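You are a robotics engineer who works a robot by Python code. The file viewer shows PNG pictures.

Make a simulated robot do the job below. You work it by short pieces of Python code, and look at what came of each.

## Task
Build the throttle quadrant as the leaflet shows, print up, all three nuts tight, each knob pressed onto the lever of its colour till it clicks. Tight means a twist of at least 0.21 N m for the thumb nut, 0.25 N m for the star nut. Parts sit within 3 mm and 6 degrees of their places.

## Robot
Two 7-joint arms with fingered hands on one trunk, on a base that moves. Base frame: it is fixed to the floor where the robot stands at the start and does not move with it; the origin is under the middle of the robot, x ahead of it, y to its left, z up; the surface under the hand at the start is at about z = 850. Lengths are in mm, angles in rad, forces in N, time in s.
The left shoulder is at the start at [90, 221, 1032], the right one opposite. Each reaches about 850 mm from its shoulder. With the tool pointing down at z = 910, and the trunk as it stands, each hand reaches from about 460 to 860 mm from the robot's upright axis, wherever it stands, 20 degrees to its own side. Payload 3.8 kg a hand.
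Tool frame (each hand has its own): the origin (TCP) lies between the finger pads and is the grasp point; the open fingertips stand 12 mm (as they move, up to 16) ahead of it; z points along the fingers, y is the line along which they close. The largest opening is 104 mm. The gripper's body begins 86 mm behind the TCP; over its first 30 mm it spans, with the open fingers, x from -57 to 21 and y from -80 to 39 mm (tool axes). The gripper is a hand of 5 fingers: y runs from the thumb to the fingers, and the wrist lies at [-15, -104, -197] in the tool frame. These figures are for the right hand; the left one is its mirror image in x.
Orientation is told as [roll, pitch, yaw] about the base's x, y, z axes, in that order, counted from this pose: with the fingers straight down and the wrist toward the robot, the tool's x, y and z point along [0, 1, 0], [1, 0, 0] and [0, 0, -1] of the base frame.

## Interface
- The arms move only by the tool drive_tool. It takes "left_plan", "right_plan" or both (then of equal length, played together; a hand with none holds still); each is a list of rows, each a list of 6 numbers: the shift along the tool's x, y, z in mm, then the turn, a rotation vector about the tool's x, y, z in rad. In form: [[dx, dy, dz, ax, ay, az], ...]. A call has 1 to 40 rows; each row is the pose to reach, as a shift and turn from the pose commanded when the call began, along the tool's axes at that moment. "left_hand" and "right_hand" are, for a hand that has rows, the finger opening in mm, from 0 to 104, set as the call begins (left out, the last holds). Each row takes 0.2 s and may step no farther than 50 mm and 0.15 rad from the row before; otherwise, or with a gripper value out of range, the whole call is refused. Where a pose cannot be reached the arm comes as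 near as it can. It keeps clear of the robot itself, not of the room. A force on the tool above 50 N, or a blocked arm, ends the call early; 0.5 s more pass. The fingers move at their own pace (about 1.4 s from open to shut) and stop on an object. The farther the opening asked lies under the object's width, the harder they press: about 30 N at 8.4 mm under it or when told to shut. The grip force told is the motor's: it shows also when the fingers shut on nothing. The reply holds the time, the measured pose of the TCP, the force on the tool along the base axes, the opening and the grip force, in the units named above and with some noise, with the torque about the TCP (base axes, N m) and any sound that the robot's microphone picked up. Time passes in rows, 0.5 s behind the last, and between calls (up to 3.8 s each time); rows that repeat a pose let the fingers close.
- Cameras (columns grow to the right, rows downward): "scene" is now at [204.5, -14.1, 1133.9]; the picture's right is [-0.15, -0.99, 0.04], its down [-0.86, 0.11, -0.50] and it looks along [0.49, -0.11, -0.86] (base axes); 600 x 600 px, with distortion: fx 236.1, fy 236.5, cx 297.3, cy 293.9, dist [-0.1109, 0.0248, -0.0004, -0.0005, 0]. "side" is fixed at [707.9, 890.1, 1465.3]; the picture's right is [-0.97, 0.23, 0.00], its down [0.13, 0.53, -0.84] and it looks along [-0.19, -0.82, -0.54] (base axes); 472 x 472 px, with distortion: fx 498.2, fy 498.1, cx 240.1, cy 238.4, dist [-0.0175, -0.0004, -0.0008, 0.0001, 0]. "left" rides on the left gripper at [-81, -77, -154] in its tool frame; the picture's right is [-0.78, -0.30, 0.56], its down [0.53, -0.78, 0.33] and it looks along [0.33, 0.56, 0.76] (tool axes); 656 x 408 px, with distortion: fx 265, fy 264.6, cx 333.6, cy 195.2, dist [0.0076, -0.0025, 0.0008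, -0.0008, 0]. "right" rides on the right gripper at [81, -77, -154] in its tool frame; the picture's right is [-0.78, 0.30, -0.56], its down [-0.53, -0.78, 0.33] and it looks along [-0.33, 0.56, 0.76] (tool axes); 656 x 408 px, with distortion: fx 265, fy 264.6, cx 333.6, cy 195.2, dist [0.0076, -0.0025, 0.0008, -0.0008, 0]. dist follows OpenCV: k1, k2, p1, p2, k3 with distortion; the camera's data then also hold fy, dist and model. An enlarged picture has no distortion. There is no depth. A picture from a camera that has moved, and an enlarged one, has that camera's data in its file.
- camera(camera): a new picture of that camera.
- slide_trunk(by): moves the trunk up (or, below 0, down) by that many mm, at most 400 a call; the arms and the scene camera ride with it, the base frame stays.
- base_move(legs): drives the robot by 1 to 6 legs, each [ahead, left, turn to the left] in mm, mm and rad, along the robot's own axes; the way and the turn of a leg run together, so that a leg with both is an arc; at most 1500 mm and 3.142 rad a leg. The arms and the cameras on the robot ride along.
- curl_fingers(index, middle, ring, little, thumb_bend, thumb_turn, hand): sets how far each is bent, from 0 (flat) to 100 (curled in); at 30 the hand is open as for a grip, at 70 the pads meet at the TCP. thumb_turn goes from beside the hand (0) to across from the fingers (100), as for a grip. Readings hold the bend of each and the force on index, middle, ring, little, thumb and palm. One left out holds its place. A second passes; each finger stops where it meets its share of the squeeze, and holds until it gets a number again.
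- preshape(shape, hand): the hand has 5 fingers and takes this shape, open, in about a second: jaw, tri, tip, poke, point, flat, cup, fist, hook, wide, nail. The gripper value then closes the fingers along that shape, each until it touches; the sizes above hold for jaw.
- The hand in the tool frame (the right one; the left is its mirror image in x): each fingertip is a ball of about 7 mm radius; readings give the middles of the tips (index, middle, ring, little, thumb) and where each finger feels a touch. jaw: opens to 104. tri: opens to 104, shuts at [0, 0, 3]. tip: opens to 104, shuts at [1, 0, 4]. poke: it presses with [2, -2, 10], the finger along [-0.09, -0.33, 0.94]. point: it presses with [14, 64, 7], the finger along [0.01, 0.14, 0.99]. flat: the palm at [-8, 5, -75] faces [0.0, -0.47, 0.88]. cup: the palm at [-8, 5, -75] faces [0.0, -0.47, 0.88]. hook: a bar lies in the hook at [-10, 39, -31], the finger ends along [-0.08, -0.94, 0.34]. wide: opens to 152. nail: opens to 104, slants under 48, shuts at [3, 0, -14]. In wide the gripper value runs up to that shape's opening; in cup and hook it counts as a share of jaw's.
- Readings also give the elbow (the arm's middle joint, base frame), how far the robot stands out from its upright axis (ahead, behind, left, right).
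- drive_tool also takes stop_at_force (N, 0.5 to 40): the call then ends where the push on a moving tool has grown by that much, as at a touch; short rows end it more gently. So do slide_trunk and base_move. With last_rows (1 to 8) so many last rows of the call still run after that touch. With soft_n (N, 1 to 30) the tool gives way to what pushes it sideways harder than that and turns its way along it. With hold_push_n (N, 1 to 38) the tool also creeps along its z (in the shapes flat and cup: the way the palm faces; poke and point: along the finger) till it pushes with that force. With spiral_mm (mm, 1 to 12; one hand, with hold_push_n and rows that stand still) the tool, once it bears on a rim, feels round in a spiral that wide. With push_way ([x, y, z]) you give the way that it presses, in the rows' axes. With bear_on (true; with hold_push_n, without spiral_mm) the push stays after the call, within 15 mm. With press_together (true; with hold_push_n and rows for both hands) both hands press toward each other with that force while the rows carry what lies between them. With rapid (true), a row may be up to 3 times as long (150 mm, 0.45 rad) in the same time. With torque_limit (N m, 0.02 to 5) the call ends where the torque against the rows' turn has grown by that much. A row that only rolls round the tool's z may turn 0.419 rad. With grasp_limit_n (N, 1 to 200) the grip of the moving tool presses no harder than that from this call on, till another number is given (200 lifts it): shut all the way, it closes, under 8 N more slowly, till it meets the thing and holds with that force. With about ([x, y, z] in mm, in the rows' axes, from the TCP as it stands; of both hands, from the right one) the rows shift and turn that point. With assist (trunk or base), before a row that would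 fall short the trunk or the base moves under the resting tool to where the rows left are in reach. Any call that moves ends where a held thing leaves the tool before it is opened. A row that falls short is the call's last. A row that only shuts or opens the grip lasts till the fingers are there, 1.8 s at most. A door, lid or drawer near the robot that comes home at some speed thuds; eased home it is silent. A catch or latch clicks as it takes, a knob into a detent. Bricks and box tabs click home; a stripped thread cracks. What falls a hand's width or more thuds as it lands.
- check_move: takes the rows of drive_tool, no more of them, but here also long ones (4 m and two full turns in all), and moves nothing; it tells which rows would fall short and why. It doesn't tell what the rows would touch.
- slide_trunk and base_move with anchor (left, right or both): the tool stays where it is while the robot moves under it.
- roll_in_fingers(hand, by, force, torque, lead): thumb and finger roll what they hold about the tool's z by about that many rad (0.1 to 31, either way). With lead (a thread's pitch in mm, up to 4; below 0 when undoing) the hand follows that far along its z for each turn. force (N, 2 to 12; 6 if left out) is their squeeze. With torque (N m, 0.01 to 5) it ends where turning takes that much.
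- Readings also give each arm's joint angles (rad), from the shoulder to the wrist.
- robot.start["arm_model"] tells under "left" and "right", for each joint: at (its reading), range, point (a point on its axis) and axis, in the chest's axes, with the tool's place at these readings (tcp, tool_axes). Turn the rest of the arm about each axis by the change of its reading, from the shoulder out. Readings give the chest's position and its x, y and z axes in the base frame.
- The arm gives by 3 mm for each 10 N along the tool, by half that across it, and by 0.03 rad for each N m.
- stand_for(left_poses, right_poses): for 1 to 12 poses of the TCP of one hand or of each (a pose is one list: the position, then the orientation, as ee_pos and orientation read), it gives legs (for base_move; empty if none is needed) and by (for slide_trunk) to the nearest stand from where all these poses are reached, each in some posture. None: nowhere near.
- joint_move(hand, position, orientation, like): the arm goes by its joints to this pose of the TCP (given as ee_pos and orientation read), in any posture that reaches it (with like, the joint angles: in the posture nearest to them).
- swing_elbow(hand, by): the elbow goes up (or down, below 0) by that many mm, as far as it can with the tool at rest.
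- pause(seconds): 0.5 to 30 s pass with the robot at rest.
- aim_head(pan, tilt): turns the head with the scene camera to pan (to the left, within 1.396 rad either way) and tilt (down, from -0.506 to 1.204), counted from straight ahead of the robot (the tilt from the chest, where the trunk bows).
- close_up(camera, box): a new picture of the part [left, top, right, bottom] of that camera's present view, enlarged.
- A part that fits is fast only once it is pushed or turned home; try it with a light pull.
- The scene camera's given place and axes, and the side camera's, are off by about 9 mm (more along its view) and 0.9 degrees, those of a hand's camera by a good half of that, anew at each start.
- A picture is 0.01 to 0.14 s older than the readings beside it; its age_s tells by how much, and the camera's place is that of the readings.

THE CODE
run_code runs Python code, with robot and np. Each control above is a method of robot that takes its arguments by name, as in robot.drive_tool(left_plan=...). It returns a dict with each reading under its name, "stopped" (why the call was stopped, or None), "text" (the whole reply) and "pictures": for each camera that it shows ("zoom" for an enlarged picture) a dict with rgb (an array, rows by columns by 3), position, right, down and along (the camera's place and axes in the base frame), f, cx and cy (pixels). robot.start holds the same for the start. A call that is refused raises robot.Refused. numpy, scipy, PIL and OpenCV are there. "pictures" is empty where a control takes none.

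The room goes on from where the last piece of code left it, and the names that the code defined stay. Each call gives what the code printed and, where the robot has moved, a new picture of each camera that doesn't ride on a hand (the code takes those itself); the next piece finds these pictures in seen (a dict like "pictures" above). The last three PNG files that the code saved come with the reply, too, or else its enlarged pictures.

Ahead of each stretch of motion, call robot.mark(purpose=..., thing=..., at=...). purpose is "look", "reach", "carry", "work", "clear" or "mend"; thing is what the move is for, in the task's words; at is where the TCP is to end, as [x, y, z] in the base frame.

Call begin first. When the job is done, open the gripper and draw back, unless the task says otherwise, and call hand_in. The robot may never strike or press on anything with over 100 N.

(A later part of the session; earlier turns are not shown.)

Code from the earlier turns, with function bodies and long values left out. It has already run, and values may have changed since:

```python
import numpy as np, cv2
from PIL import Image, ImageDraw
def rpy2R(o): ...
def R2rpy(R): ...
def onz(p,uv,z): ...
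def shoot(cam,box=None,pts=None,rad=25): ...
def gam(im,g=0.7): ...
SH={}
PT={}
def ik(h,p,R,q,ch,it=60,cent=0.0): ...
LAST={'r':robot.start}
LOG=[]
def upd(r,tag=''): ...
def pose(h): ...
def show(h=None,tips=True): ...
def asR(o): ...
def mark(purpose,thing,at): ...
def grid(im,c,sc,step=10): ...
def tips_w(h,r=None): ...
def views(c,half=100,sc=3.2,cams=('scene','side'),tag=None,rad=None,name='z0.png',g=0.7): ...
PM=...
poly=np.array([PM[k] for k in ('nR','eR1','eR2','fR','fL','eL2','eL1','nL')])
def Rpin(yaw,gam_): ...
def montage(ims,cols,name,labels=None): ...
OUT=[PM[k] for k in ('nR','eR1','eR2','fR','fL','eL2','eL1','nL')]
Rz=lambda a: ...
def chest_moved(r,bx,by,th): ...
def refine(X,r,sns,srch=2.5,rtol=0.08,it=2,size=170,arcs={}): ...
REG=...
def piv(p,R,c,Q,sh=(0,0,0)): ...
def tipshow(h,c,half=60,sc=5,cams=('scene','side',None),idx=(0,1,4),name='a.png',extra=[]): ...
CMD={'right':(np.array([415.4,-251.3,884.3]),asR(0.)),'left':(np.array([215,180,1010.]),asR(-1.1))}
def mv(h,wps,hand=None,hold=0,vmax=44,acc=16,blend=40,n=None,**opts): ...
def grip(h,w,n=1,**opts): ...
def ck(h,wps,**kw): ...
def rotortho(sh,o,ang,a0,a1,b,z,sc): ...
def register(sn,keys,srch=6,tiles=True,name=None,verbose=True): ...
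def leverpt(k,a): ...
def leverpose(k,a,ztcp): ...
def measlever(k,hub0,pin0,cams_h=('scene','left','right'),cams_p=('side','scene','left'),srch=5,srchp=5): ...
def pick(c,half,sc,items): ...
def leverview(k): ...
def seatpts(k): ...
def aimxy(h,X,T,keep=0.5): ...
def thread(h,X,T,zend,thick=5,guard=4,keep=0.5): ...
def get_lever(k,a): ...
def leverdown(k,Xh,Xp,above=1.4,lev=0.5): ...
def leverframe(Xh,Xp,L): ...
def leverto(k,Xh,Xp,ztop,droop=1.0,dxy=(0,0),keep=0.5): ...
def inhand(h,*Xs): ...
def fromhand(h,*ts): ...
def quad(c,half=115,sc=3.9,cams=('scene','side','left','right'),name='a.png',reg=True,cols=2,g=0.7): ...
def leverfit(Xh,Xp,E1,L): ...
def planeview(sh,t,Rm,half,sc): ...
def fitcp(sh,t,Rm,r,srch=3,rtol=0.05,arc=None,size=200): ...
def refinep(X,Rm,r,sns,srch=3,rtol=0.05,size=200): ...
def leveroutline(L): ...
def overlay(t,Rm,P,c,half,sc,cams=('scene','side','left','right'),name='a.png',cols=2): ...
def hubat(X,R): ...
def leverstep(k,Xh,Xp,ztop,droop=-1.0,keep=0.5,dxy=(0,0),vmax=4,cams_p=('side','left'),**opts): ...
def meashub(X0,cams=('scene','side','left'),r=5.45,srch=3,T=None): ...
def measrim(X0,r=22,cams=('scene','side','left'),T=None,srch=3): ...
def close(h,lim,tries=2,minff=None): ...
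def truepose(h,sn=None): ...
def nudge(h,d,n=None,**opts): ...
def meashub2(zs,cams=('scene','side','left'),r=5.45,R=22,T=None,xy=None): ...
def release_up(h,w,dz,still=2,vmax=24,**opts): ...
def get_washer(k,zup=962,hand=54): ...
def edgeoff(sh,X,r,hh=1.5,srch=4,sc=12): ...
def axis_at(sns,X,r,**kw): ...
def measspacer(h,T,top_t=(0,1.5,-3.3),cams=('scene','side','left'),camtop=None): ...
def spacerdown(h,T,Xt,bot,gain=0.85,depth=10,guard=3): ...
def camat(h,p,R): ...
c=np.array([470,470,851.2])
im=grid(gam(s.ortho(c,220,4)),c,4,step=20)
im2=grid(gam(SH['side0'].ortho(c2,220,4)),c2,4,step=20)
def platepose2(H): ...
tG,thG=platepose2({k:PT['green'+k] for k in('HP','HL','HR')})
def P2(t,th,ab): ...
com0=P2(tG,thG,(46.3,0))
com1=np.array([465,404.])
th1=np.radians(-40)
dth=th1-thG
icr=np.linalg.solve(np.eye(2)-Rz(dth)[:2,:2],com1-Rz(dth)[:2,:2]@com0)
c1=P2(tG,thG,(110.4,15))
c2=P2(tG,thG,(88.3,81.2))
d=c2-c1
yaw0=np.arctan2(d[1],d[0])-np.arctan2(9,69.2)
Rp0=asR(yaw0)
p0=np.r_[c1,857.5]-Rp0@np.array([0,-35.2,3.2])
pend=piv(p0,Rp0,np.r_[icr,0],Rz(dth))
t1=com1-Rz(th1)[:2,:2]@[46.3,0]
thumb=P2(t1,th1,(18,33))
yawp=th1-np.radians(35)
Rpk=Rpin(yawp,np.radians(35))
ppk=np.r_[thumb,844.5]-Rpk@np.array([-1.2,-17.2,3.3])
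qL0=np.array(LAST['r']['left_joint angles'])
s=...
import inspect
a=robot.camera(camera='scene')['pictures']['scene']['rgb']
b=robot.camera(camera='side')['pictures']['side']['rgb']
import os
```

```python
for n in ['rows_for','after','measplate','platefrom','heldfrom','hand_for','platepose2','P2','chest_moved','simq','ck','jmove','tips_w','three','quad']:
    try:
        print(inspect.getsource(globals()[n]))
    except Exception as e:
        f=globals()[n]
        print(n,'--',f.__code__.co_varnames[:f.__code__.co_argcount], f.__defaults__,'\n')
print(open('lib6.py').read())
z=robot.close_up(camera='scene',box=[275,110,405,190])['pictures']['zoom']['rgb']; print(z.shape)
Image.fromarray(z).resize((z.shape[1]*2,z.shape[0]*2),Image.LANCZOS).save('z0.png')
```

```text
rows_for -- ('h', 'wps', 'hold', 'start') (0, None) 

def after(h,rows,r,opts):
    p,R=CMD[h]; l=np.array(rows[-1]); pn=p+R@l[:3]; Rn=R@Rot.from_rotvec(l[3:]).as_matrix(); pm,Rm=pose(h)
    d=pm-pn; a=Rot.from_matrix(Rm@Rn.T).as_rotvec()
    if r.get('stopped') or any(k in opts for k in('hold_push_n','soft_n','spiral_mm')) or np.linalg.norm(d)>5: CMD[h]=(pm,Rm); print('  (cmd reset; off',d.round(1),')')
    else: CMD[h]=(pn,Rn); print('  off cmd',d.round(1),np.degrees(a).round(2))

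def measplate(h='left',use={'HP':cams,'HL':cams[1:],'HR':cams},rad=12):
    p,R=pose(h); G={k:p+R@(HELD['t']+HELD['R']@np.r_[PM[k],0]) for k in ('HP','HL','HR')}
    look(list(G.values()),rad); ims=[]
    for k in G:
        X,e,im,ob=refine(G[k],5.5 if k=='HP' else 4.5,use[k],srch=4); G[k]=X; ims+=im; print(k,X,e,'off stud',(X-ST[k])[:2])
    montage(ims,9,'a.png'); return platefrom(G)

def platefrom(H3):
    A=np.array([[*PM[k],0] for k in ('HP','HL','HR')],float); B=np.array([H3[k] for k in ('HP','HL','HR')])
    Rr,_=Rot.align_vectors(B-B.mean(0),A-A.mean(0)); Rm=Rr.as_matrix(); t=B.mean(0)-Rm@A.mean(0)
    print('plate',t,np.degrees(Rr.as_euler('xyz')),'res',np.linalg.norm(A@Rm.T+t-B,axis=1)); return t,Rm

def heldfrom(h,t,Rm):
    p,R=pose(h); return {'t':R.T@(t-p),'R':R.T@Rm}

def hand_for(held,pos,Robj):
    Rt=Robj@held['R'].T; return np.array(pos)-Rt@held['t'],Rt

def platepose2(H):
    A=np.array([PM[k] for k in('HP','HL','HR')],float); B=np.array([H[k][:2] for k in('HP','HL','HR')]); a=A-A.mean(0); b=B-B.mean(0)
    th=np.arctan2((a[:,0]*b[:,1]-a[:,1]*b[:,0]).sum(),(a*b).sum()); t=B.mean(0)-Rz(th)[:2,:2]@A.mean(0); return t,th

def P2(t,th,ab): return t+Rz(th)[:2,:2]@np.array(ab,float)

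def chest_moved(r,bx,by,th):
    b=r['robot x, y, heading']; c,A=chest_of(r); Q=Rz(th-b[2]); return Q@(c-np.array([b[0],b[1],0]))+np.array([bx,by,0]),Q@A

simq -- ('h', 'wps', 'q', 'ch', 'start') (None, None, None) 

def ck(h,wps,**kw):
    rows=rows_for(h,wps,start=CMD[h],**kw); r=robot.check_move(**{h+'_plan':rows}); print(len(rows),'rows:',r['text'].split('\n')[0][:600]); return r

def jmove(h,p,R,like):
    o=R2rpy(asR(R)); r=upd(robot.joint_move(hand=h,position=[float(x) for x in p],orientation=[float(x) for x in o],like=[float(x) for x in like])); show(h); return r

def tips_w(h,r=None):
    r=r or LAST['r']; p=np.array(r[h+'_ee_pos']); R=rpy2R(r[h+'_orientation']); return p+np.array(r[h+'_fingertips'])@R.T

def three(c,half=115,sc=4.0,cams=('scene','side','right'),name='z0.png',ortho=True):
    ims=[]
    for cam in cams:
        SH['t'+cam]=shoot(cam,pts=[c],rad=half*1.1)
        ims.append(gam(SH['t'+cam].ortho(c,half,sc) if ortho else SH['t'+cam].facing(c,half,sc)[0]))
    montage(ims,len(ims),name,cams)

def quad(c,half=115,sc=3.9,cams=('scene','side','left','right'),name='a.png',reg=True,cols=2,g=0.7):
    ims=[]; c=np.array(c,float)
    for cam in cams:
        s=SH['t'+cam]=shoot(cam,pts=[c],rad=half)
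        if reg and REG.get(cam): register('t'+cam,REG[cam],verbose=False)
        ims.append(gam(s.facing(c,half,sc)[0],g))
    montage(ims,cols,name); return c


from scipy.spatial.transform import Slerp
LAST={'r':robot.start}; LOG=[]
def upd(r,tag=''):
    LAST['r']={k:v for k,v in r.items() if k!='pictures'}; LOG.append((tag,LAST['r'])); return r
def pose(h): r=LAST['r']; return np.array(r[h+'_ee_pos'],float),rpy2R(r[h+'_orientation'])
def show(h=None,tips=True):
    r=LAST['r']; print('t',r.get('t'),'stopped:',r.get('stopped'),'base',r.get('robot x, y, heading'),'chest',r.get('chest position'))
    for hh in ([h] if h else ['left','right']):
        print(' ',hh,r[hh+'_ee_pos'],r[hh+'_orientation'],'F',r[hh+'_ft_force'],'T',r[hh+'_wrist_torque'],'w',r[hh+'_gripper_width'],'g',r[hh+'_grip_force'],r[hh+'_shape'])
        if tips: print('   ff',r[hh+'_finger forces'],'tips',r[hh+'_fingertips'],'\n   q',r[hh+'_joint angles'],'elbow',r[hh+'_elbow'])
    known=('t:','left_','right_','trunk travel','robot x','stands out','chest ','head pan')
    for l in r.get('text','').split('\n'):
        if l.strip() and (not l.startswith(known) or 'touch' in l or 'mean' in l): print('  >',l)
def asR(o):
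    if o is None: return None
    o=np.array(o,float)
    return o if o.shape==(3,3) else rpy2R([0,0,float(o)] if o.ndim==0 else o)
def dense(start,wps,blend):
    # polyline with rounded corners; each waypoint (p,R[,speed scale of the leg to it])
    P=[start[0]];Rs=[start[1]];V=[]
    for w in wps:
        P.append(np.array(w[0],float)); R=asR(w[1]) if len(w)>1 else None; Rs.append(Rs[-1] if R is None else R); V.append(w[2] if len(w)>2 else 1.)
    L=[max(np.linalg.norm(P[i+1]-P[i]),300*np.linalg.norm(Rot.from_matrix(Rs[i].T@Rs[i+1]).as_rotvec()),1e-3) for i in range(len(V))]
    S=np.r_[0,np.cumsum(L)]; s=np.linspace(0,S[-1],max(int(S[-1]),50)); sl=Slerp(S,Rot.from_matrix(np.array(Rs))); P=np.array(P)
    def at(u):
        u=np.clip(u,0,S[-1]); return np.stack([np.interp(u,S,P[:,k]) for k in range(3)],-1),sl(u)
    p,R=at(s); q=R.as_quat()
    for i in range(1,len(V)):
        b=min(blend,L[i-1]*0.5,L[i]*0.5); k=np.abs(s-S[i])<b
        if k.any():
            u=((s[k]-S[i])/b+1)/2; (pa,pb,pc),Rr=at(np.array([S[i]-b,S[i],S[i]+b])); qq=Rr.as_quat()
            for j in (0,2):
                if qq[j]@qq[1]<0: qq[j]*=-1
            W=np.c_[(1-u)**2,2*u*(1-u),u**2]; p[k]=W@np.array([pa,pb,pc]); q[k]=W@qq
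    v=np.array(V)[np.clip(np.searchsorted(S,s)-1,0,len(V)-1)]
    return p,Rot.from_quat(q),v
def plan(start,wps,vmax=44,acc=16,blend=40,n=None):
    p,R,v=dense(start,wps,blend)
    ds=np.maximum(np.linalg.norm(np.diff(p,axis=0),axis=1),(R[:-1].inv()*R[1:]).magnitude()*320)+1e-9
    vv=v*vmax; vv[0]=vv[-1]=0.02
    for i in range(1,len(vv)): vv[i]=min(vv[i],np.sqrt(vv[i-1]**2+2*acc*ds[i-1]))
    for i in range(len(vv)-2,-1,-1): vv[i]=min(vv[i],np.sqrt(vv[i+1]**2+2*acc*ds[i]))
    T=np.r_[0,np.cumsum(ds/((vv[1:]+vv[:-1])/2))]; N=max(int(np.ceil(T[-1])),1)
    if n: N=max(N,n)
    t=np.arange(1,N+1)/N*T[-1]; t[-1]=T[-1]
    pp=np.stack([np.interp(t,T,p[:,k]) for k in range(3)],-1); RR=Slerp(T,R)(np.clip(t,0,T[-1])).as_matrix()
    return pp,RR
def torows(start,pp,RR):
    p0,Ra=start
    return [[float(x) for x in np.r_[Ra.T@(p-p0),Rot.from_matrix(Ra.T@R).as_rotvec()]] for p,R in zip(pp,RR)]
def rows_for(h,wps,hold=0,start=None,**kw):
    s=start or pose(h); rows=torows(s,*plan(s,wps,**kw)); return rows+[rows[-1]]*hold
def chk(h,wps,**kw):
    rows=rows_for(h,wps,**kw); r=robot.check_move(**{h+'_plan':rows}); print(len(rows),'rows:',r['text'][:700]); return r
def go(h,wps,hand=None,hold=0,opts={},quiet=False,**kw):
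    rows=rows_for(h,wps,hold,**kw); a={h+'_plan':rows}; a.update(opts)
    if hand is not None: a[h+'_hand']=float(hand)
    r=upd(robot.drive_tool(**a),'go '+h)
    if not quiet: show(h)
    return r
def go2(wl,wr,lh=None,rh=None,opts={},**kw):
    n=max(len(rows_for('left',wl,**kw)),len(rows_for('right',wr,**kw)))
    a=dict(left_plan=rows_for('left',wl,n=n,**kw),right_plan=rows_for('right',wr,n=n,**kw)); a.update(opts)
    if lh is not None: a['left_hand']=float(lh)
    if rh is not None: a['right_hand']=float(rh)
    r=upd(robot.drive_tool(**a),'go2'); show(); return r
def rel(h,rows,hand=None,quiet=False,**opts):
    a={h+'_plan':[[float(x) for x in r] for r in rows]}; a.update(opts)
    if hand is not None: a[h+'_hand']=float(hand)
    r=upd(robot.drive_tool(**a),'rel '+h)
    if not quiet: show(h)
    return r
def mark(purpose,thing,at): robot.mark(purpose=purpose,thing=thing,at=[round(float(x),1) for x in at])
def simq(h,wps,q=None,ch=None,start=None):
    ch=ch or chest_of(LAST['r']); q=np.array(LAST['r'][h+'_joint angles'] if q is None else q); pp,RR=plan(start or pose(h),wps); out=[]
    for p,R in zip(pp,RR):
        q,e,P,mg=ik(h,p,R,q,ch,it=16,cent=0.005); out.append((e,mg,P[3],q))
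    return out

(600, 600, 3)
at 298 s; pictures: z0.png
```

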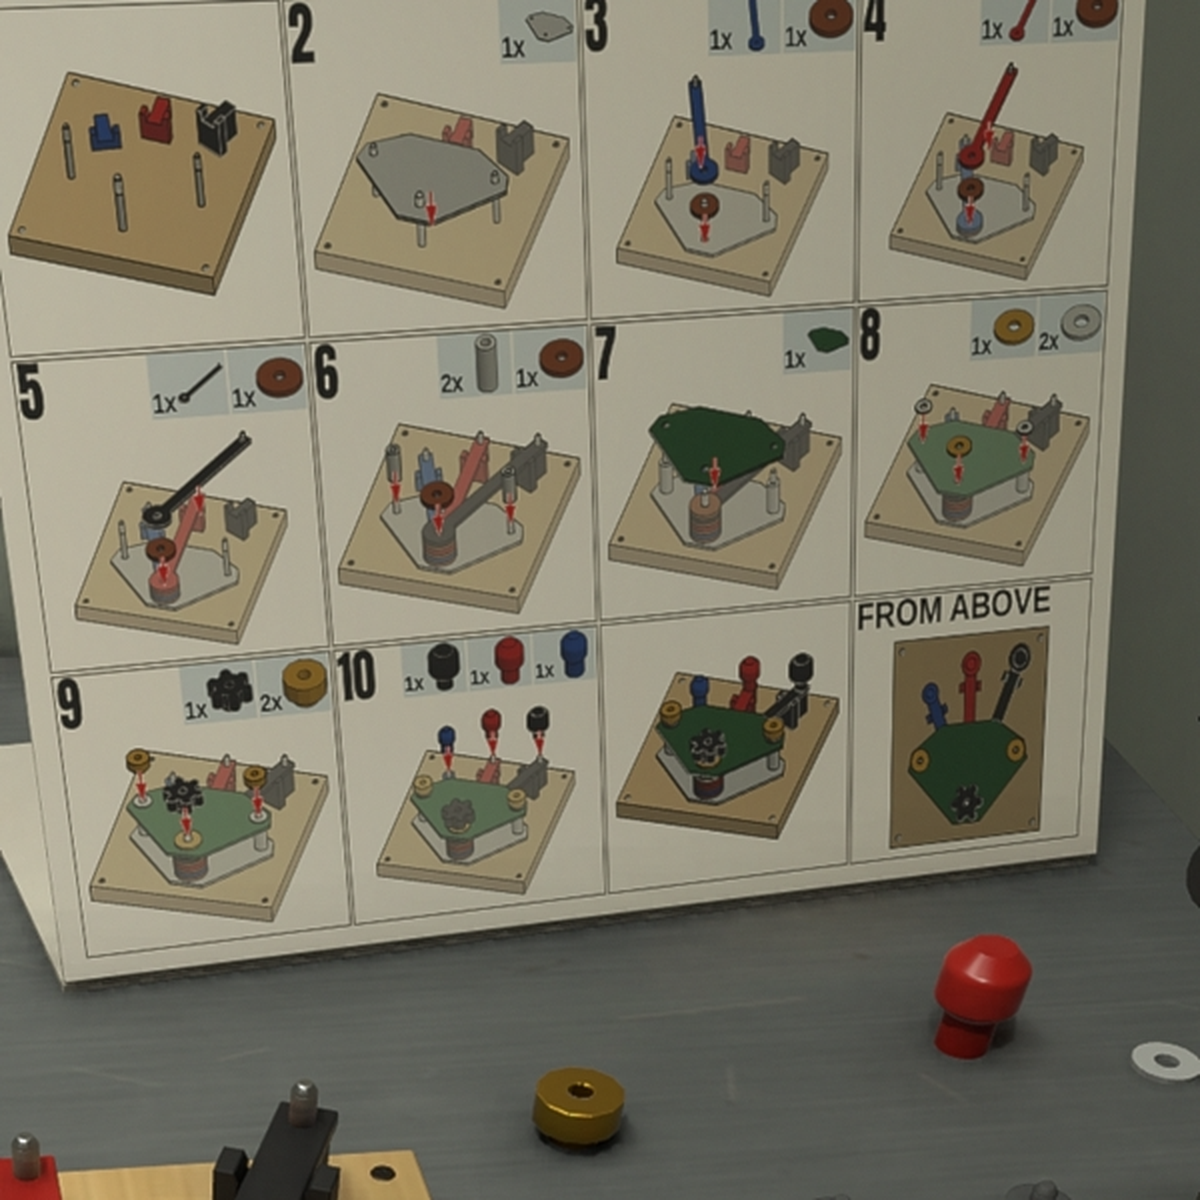

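```python
print(PM); print('poly',np.round(poly,1).tolist() if 'poly' in globals() else None, 'OUT',OUT)
print(tG,np.degrees(thG),com0,com1,np.degrees(th1),np.degrees(dth),icr,c1,c2,p0,R2rpy(Rp0),pend,t1,ppk,R2rpy(Rpk))
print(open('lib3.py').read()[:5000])
show()
```

```text
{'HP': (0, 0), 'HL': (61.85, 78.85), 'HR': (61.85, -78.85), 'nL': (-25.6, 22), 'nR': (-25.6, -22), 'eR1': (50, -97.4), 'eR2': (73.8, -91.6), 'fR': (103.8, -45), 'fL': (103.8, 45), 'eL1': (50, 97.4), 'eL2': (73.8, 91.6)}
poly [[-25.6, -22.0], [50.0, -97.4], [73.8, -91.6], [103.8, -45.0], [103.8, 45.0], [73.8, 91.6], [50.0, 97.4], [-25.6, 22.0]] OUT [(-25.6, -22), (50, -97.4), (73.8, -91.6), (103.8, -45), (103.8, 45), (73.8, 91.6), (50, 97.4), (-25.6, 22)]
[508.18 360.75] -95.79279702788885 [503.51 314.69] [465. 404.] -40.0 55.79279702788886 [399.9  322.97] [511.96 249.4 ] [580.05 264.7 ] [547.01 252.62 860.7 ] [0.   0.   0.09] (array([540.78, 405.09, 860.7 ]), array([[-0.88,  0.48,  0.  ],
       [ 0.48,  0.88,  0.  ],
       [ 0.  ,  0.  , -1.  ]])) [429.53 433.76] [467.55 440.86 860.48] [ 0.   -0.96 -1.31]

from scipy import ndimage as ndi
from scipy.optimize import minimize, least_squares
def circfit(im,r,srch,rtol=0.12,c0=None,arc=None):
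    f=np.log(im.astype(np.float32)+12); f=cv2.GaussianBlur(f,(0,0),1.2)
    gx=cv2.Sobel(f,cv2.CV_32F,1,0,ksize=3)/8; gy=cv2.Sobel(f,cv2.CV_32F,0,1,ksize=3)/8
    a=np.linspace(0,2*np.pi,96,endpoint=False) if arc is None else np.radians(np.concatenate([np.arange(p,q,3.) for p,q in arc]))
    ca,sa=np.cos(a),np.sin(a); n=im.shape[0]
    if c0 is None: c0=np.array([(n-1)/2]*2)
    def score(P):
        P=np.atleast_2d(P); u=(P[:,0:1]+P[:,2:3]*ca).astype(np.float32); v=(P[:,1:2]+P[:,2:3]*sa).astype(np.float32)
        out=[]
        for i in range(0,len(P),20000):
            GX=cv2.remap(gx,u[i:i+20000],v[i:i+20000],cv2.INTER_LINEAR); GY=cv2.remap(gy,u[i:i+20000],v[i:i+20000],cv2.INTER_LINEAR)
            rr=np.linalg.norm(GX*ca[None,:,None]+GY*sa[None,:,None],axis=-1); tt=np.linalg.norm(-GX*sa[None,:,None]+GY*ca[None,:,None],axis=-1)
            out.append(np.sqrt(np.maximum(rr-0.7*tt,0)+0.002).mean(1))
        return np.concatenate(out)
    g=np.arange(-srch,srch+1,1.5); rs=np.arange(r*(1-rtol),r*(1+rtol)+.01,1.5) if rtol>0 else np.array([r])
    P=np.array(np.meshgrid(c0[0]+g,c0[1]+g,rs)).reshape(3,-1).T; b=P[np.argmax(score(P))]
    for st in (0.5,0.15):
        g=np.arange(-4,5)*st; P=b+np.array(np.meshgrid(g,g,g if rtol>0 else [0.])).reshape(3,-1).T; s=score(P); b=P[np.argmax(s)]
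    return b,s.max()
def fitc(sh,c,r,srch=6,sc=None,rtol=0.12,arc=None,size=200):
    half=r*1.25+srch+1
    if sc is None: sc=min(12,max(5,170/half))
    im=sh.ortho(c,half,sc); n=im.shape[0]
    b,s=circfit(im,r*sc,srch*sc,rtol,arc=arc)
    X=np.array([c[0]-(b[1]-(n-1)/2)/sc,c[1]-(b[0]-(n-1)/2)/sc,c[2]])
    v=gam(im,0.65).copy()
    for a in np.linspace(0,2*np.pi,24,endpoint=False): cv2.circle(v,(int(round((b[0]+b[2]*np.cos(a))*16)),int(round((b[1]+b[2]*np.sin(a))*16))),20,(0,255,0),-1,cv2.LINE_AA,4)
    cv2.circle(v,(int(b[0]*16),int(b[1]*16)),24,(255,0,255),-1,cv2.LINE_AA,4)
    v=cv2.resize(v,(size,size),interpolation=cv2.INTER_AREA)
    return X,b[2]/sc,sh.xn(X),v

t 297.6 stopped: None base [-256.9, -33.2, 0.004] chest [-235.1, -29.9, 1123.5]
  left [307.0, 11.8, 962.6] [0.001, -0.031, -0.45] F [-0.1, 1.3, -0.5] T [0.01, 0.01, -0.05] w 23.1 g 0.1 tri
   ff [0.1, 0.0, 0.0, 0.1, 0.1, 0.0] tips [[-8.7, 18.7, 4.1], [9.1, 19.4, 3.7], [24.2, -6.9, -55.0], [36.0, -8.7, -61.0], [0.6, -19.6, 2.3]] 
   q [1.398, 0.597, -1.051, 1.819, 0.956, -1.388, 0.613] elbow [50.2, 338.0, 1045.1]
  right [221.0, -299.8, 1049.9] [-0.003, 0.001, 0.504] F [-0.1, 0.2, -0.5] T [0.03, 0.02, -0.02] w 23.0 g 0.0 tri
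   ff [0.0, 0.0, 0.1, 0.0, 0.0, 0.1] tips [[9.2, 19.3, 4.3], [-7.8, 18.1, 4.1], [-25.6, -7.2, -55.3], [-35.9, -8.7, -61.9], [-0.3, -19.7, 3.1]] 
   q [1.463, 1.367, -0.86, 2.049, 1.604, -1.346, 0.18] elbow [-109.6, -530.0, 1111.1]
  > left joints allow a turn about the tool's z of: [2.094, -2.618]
at 298 s; pictures: none, as the robot has not moved
```

```python
c=np.array([480,380,855.2]); s=shoot('side',pts=[c],rad=200); SH['tside']=s
half=220; sc=2.4
im=gam(s.ortho(c,half,sc)).copy(); n=im.shape[0]
def px(P): return (int(round((n-1)/2-(P[1]-c[1])*sc)),int(round((n-1)/2-(P[0]-c[0])*sc)))
for f,col in [(0,(255,255,0)),(0.5,(255,128,0)),(1,(255,0,0))]:
    Q=Rz(dth*f)[:2,:2]; t_=icr+Q@(tG-icr); th_=thG+dth*f
    pts_=np.array([px(P2(t_,th_,a)) for a in OUT]); cv2.polylines(im,[pts_],True,col,1,cv2.LINE_AA)
    for cc in (c1,c2): cv2.circle(im,px(icr+Q@(cc-icr)),int(7*sc),col,1,cv2.LINE_AA)
    cv2.circle(im,px(icr+Q@(com0-icr)),3,col,-1)
cv2.circle(im,px(ppk),5,(0,0,255),-1)
Image.fromarray(grid(im,c,sc,20)).save('a.png')
```

```text
at 298 s; pictures: a.png
```

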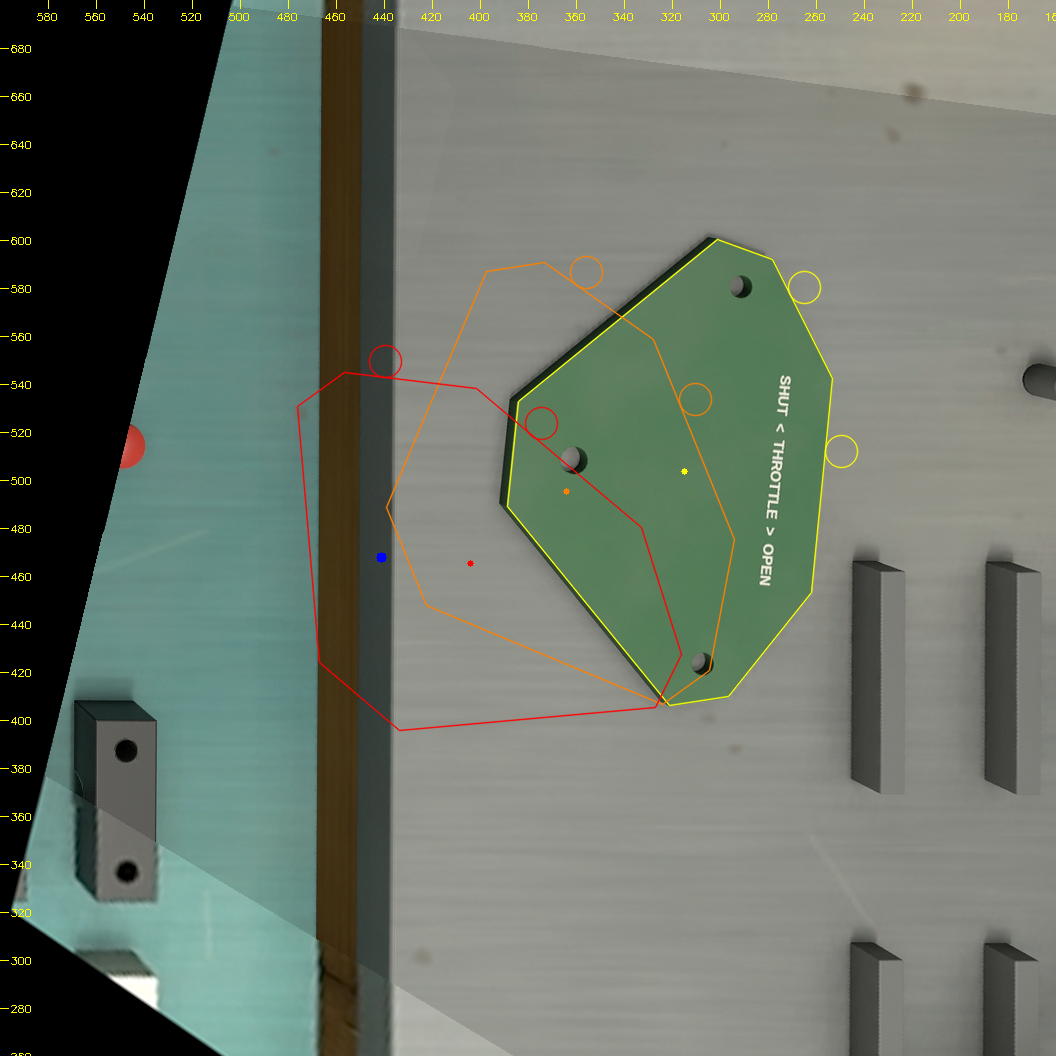

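```python
last=None
for tag,r in LOG:
    b=r.get('robot x, y, heading')
    if b is not None and (last is None or np.abs(np.array(b)-last).max()>5): print(r['t'],tag,b,r.get('stands out (ahead, behind, left, right)') or [ (k,v) for k,v in r.items() if k.startswith('stands')], r['chest position']); last=np.array(b)
print(LAST['r']['text'])
```

```text
0.9  [2.0, -0.0, 0.005] [('stands out', [560.0, 328.0, 363.0, 567.0])] [52.3, -0.1, 1043.2]
109.7  [-257.3, -33.2, 0.004] [('stands out', [620.0, 371.0, 739.0, 561.0])] [-235.4, -29.5, 1123.3]
t: 297.6
left_ee_pos: [307.0, 11.8, 962.6]
left_orientation: [0.001, -0.031, -0.45]
left_ft_force: [-0.1, 1.3, -0.5]
left_wrist_torque: [0.01, 0.01, -0.05]
left_gripper_width: 23.1
left_grip_force: 0.1
left_shape: tri
left_bend: [60.0, 61.0, 95.0, 96.0, 61.0, 100.0]
left_finger forces: [0.1, 0.0, 0.0, 0.1, 0.1, 0.0]
left_fingertips: [[-8.7, 18.7, 4.1], [9.1, 19.4, 3.7], [24.2, -6.9, -55.0], [36.0, -8.7, -61.0], [0.6, -19.6, 2.3]]
left_joint angles: [1.398, 0.597, -1.051, 1.819, 0.956, -1.388, 0.613]
left_elbow: [50.2, 338.0, 1045.1]
right_ee_pos: [221.0, -299.8, 1049.9]
right_orientation: [-0.003, 0.001, 0.504]
right_ft_force: [-0.1, 0.2, -0.5]
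right_wrist_torque: [0.03, 0.02, -0.02]
right_gripper_width: 23.0
right_grip_force: 0.0
right_shape: tri
right_bend: [61.0, 61.0, 95.0, 96.0, 61.0, 100.0]
right_finger forces: [0.0, 0.0, 0.1, 0.0, 0.0, 0.1]
right_fingertips: [[9.2, 19.3, 4.3], [-7.8, 18.1, 4.1], [-25.6, -7.2, -55.3], [-35.9, -8.7, -61.9], [-0.3, -19.7, 3.1]]
right_joint angles: [1.463, 1.367, -0.86, 2.049, 1.604, -1.346, 0.18]
right_elbow: [-109.6, -530.0, 1111.1]
left joints allow a turn about the tool's z of: [2.094, -2.618]
trunk travel left (down, up): [-198.0, 259.0]
robot x, y, heading: [-256.9, -33.2, 0.004]
stands out: [621.0, 371.0, 439.0, 574.0]
chest position: [-235.1, -29.9, 1123.5]
chest axes: [[0.9846, 0.0032, -0.1749], [-0.0032, 1.0, 0.0001], [0.1749, 0.0005, 0.9846]]
head pan, tilt: [-0.154, 0.763]
at 298 s; pictures: none, as the robot has not moved
```

```python
P_=robot.camera(camera='scene')['pictures']['scene']
for nm,uv,z in [('legL1',(343,678),0),('legL1b',(325,682),0),('legL2',(290,686),0),('legR',(618,638),0),('base front',(500,730),200),('base front',(500,730),300),('bFL',(362,790),200),('bFR',(598,748),200),('bFL',(362,790),300),('bFR',(598,748),300)]:
    print(nm,z,np.round(onz(P_,np.array(uv)*0.6,z)))
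r=robot.stand_for(left_poses=[[547,252,861,0,0,0.09],[541,405,861,0,0,1.07],[467.6,440.9,860.5,0,-0.96,-1.31]]); print(r['text'] if 'text' in r else r)
```

```text
legL1 0 [177. 336.   0.]
legL1b 0 [171. 389.   0.]
legL2 0 [170. 493.   0.]
legR 0 [ 179. -505.    0.]
base front 200 [-30. -91. 200.]
base front 300 [-36. -86. 300.]
bFL 200 [-110.  225.  200.]
bFR 200 [-104. -307.  200.]
bFL 300 [-108.  199.  300.]
bFR 300 [-103. -281.  300.]
legs: [[225.0, 150.0, 0.0]]
by: -100.0
at 298 s; pictures: scene, side
```

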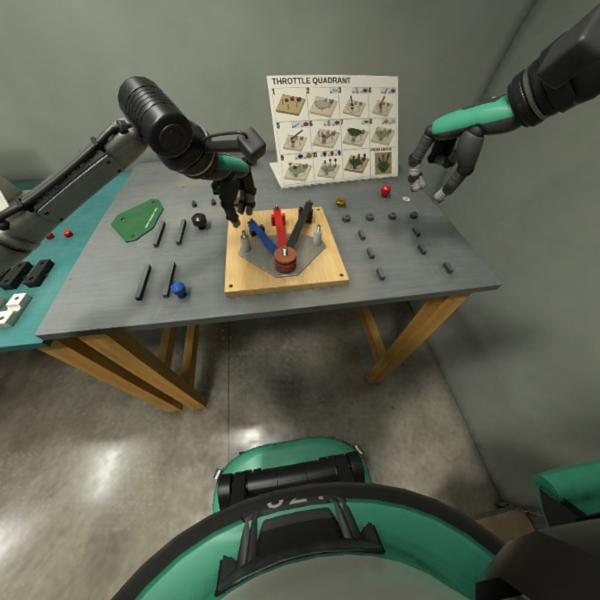

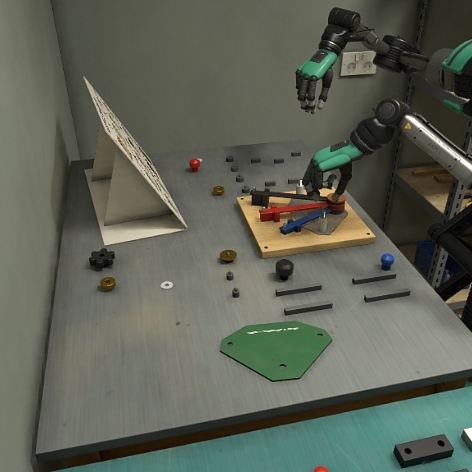

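```python
mark('reach','green plate',[547,250,861])
r=upd(robot.base_move(legs=[[108,232,0]]),'base'); show()
CMD['left']=pose('left'); CMD['right']=pose('right')
ck('left',[(p0+[0,-3,45],Rp0),(p0+[0,-3,6],Rp0)])
```

```text
t 299.9 stopped: None base [-147.5, 200.6, -0.0] chest [-124.0, 200.2, 1124.4]
  left [417.3, 240.1, 961.4] [-0.003, -0.033, -0.451] F [0.7, -0.1, -0.5] T [-0.04, 0.02, 0.01] w 23.1 g 0.0 tri
   ff [0.0, 0.1, 0.1, 0.0, 0.0, 0.0] tips [[-8.7, 18.7, 4.1], [9.1, 19.4, 3.7], [24.2, -6.9, -55.0], [36.0, -8.7, -61.0], [0.6, -19.6, 2.3]] 
   q [1.407, 0.604, -1.065, 1.819, 0.965, -1.374, 0.62] elbow [160.7, 562.5, 1046.0]
  right [331.9, -69.9, 1049.6] [-0.003, 0.001, 0.501] F [0.7, -0.5, 0.2] T [0.04, -0.04, 0.01] w 23.0 g 0.0 tri
   ff [0.1, 0.0, 0.0, 0.0, 0.0, 0.0] tips [[9.2, 19.3, 4.3], [-7.8, 18.1, 4.1], [-25.6, -7.2, -55.3], [-35.9, -8.7, -61.9], [-0.3, -19.7, 3.1]] 
   q [1.461, 1.367, -0.86, 2.049, 1.604, -1.344, 0.18] elbow [-3.4, -302.3, 1111.3]
8 rows: every row is in reach
at 300 s; pictures: scene, side
```

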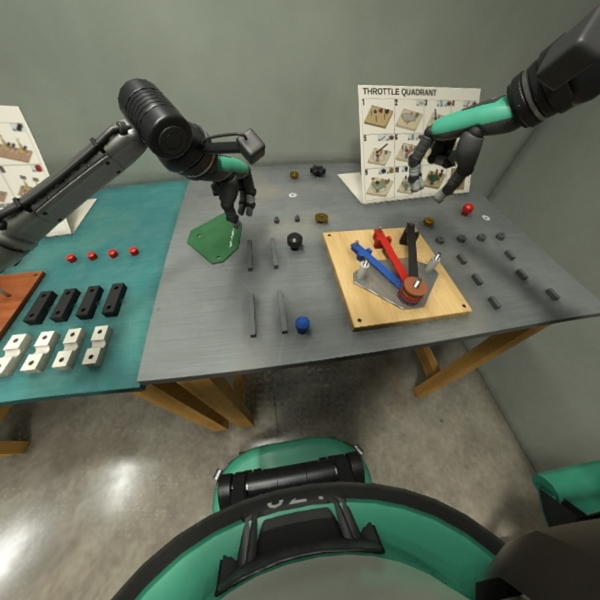

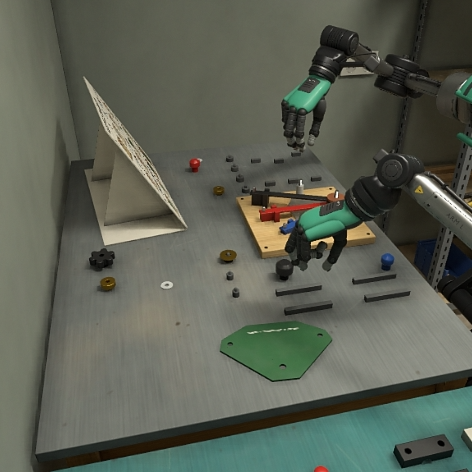

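```python
mv('left',[(p0+[0,-4,40],Rp0),(p0+[0,-4,8],Rp0,0.5)],hand=54)
print(tips_w('left'))
tipshow('left',np.array([545,262,858.]),half=70,sc=4.5)
```

```text
t 301.8 left [548.8, 247.7, 868.0] [0.003, -0.003, 0.088] F [0.3, -0.2, 0.1] T [0.0, -0.03, -0.02] w 51.6 g 0.0 ff [0.0, 0.0, 0.0, 0.0, 0.0, 0.0] elbow [193.4, 466.5, 1038.0]
  off cmd [ 1.8 -0.9 -0.7] [ 0.19 -0.16 -0.22]
[[583.37 241.73 863.27]
 [581.89 259.67 863.83]
 [539.65 271.02 923.05]
 [536.8  282.6  929.08]
 [514.41 245.08 865.  ]]
at 302 s; pictures: scene, side, a.png
```

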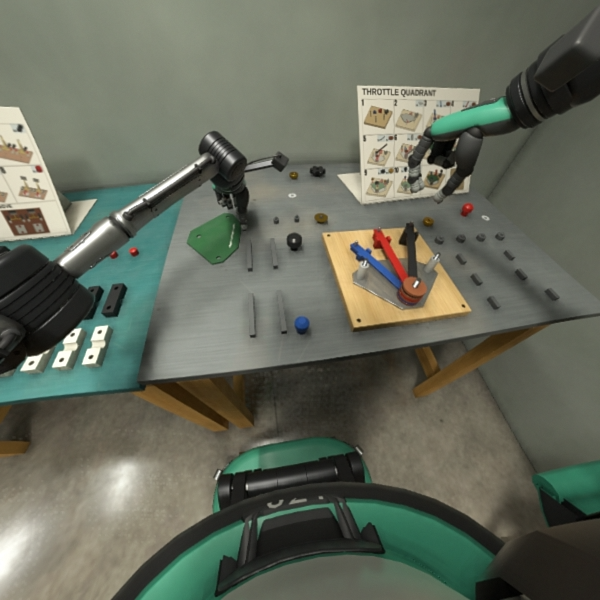

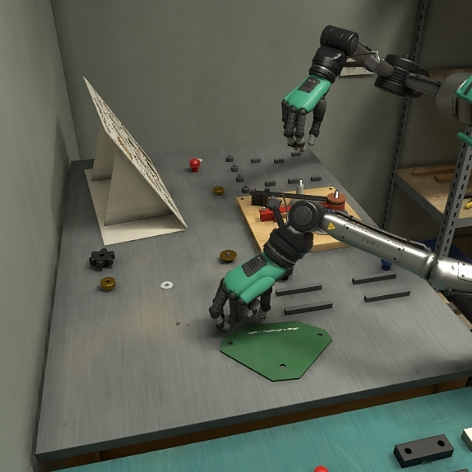

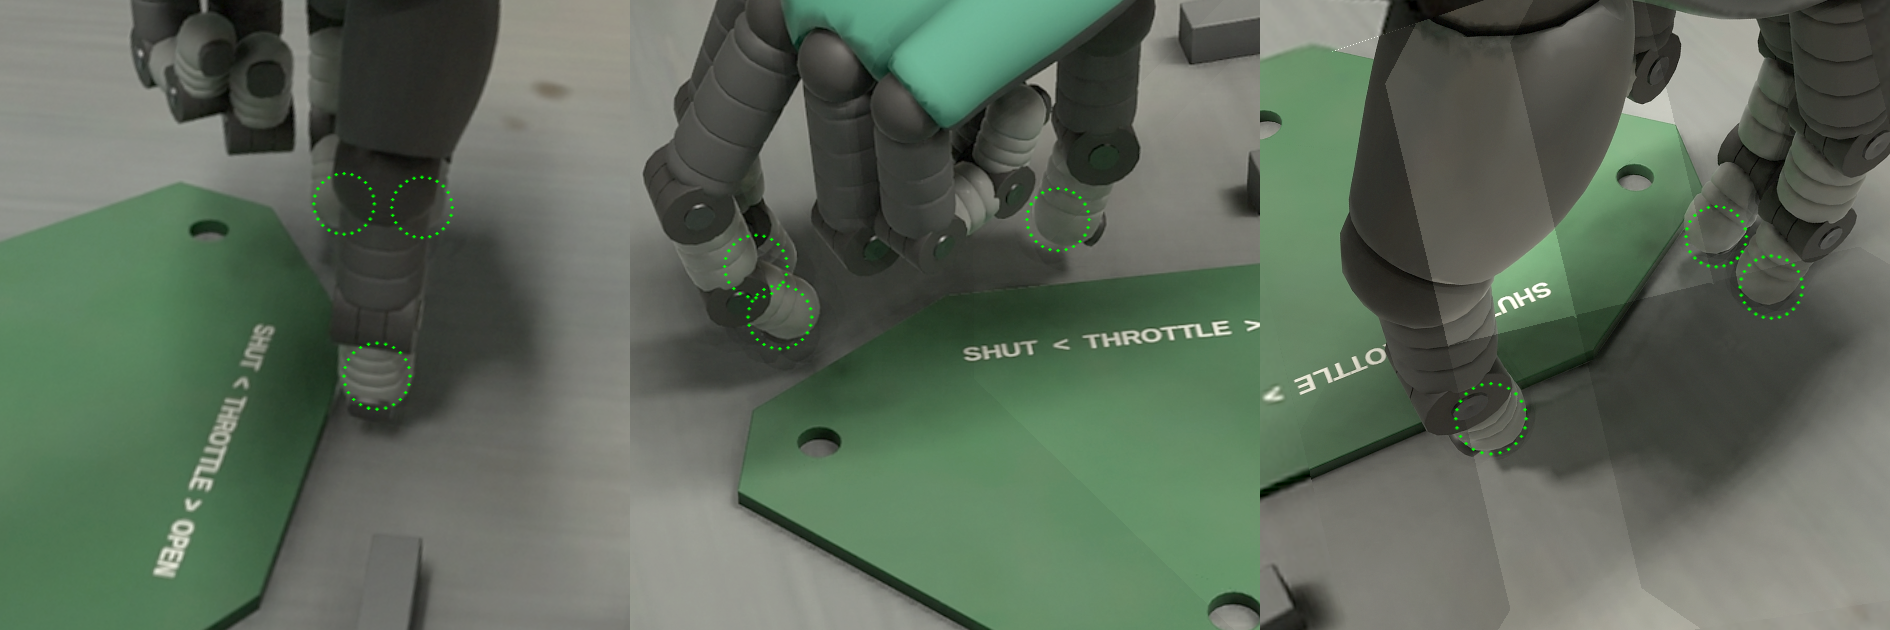

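```python
mark('work','green plate',pend[0])
pc,Rc=CMD['left']
mv('left',[(np.r_[546.5,250.0,859.0],Rp0)],vmax=4,acc=3,stop_at_force=2.5)
pc,Rc=CMD['left']; z=pc[2]; print(pc)
def arcw(f0,f1,z,n=10): 
    return [piv(np.r_[p0[:2],z],Rp0,np.r_[icr,z],Rz(dth*f)) for f in np.linspace(f0,f1,n+1)]
w=arcw(0,0.75,z)
ck('left',w,vmax=14,acc=5,blend=6)
```

```text
t 303.2 left [547.3, 248.1, 861.1] [0.001, -0.003, 0.087] F [0.6, 0.0, 0.9] T [-0.03, 0.0, 0.01] w 51.7 g 0.1 ff [0.0, 0.1, 0.0, 0.0, 0.9, 0.1] elbow [190.8, 466.0, 1036.2]
  STOPPED: stopped in row 4 (left hand): the force on the tool changed by as much as was asked; the commanded pose now lies on the row's line, as far along as the tool got
  > stopped in row 4 (left hand): the force on the tool changed by as much as was asked; the commanded pose now lies on the row's line, as far along as the tool got
  (cmd reset; off [ 0.8 -1.9  2.1] )
[547.3 248.1 861.1]
20 rows: every row is in reach
at 303 s; pictures: scene, side
```

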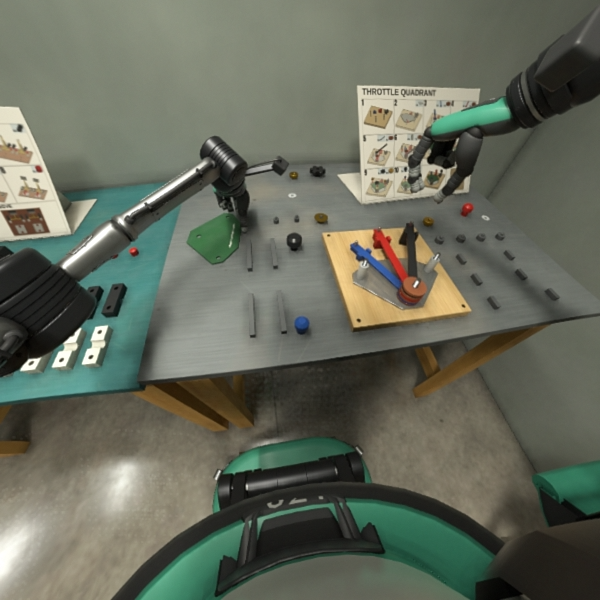

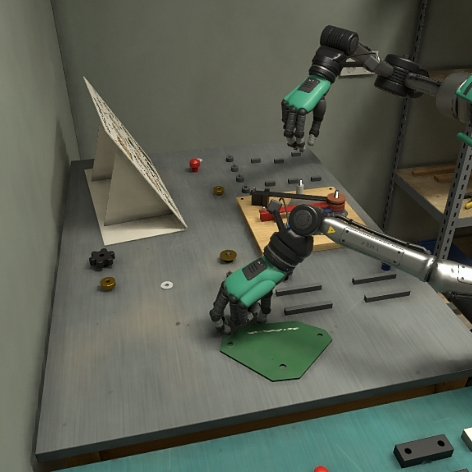

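```python
mv('left',w,vmax=14,acc=5,blend=6,hold_push_n=3)
print(tips_w('left'), LAST['r'].get('left_touch'))
def measflat(t,th,cams=('side',),srch=8):
    G={k:np.r_[P2(t,th,PM[k]),855.2] for k in('HP','HL','HR')}
    for cam in cams: SH['t'+cam]=shoot(cam,pts=list(G.values()),rad=22)
    ims=[]
    for k in G:
        X,e,im,ob=refine(G[k],5.5 if k=='HP' else 4.5,['t'+cams[0]],srch=srch); G[k]=X; ims+=im
    t,th=platepose2(G); print({k:G[k][:2].round(1) for k in G},'t',t,'th',np.degrees(th),'res',[np.linalg.norm(P2(t,th,PM[k])-G[k][:2]).round(2) for k in G],'COM',P2(t,th,(46.3,0)))
    montage(ims,3,'b.png'); return t,th
f=0.75; te=icr+Rz(dth*f)[:2,:2]@(tG-icr); the=thG+dth*f; print('expected',te,np.degrees(the))
tG1,thG1=measflat(te,the)
views(np.array([490,380,855.]),half=130,sc=3,cams=('scene','side','left'),name='a.png');
```

```text
t 307.7 left [556.7, 368.8, 862.4] [0.004, 0.004, 0.825] F [-0.2, -1.0, 3.1] T [-0.04, -0.02, -0.04] w 55.5 g 4.8 ff [1.1, 0.5, 0.0, 0.0, 1.6, 0.1] elbow [192.0, 468.0, 1040.1]
  (cmd reset; off [0.3 0.1 1.3] )
[[586.29 387.59 857.43]
 [573.63 399.97 858.4 ]
 [534.55 380.17 917.52]
 [524.7  386.85 923.58]
 [533.93 342.71 858.43]] [[-13.2, 35.8, 12.1], [12.7, 33.3, 10.7], None, None, [0.0, -37.0, 9.7]]
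expected [455.36 423.35] -53.94819925697222
{'HP': array([453.7, 422.4]), 'HL': array([553.8, 415.2]), 'HR': array([422.8, 327. ])} t [453.73 422.4 ] th -56.02864254797841 res [np.float64(0.05), np.float64(0.16), np.float64(0.11)] COM [479.61 384.  ]
montage scaled 0.811965811965812
at 308 s; pictures: scene, side, b.png, a.png
```

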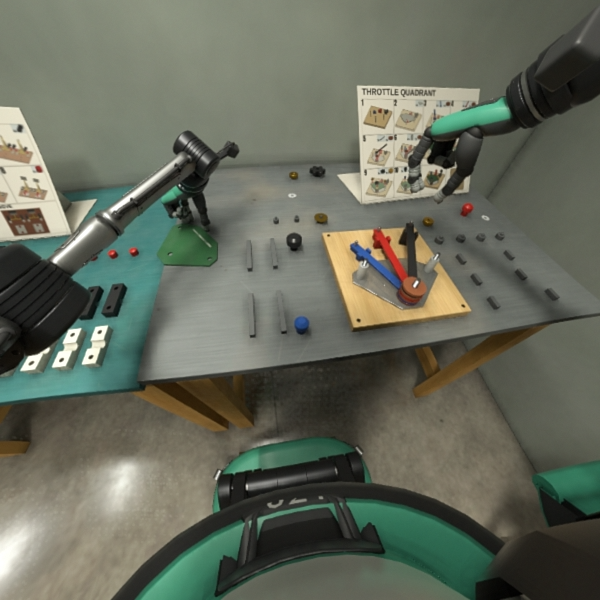

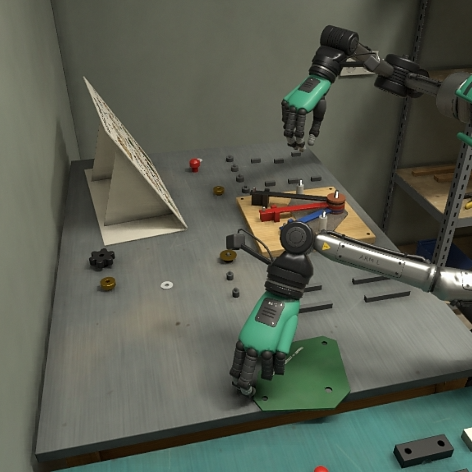

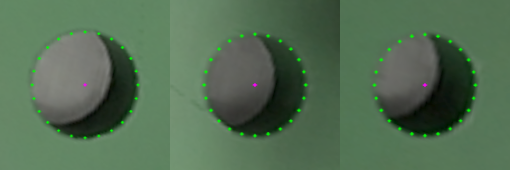

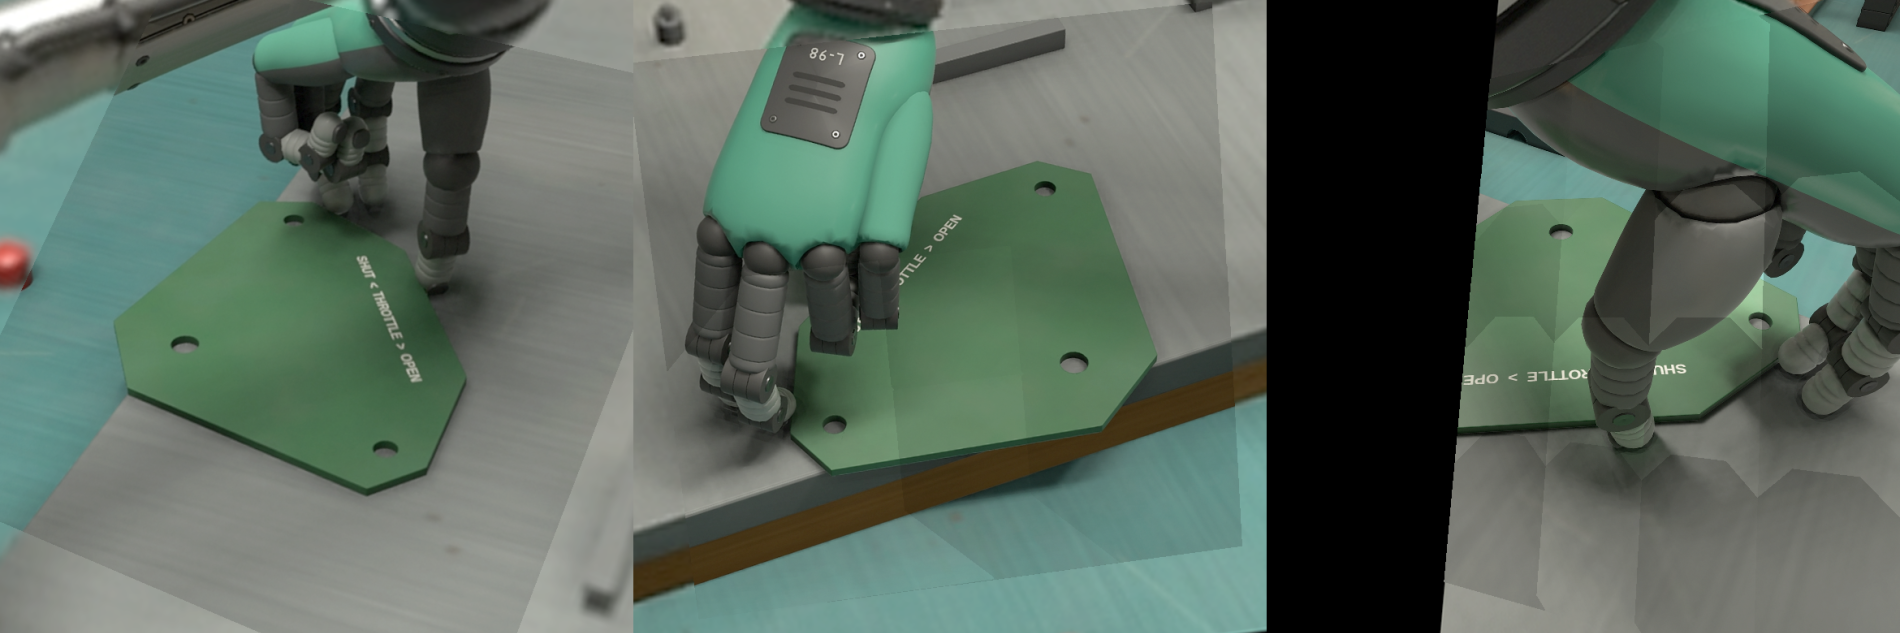

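```python
pc,Rc=CMD['left']
w=arcw(0.78,1.035,pc[2],5)
mv('left',w,vmax=12,acc=5,blend=6,hold_push_n=2.5)
f=1.0; te=icr+Rz(dth*f)[:2,:2]@(tG-icr); the=thG+dth*f; print('expected',te,np.degrees(the))
tG1,thG1=measflat(te,the)
views(np.array([480,400,855.]),half=130,sc=3,cams=('scene','side','left'),name='a.png');
```

```text
t 310.1 left [538.3, 410.2, 862.3] [-0.005, 0.003, 1.102] F [0.4, -1.5, 2.4] T [-0.08, 0.02, 0.01] w 52.1 g 0.6 ff [0.0, 0.2, 0.0, 0.0, 2.9, 0.0] elbow [188.9, 482.5, 1035.7]
  (cmd reset; off [ 0.4  0.4 -0.1] )
expected [429.53 433.76] -40.0
{'HP': array([422.8, 431. ]), 'HL': array([521.4, 449.4]), 'HR': array([418.7, 333.4])} t [423.29 431.77] th -41.24792927186104 res [np.float64(0.98), np.float64(1.0), np.float64(1.97)] COM [458.1  401.24]
montage scaled 0.811965811965812
at 310 s; pictures: scene, side, b.png, a.png
```

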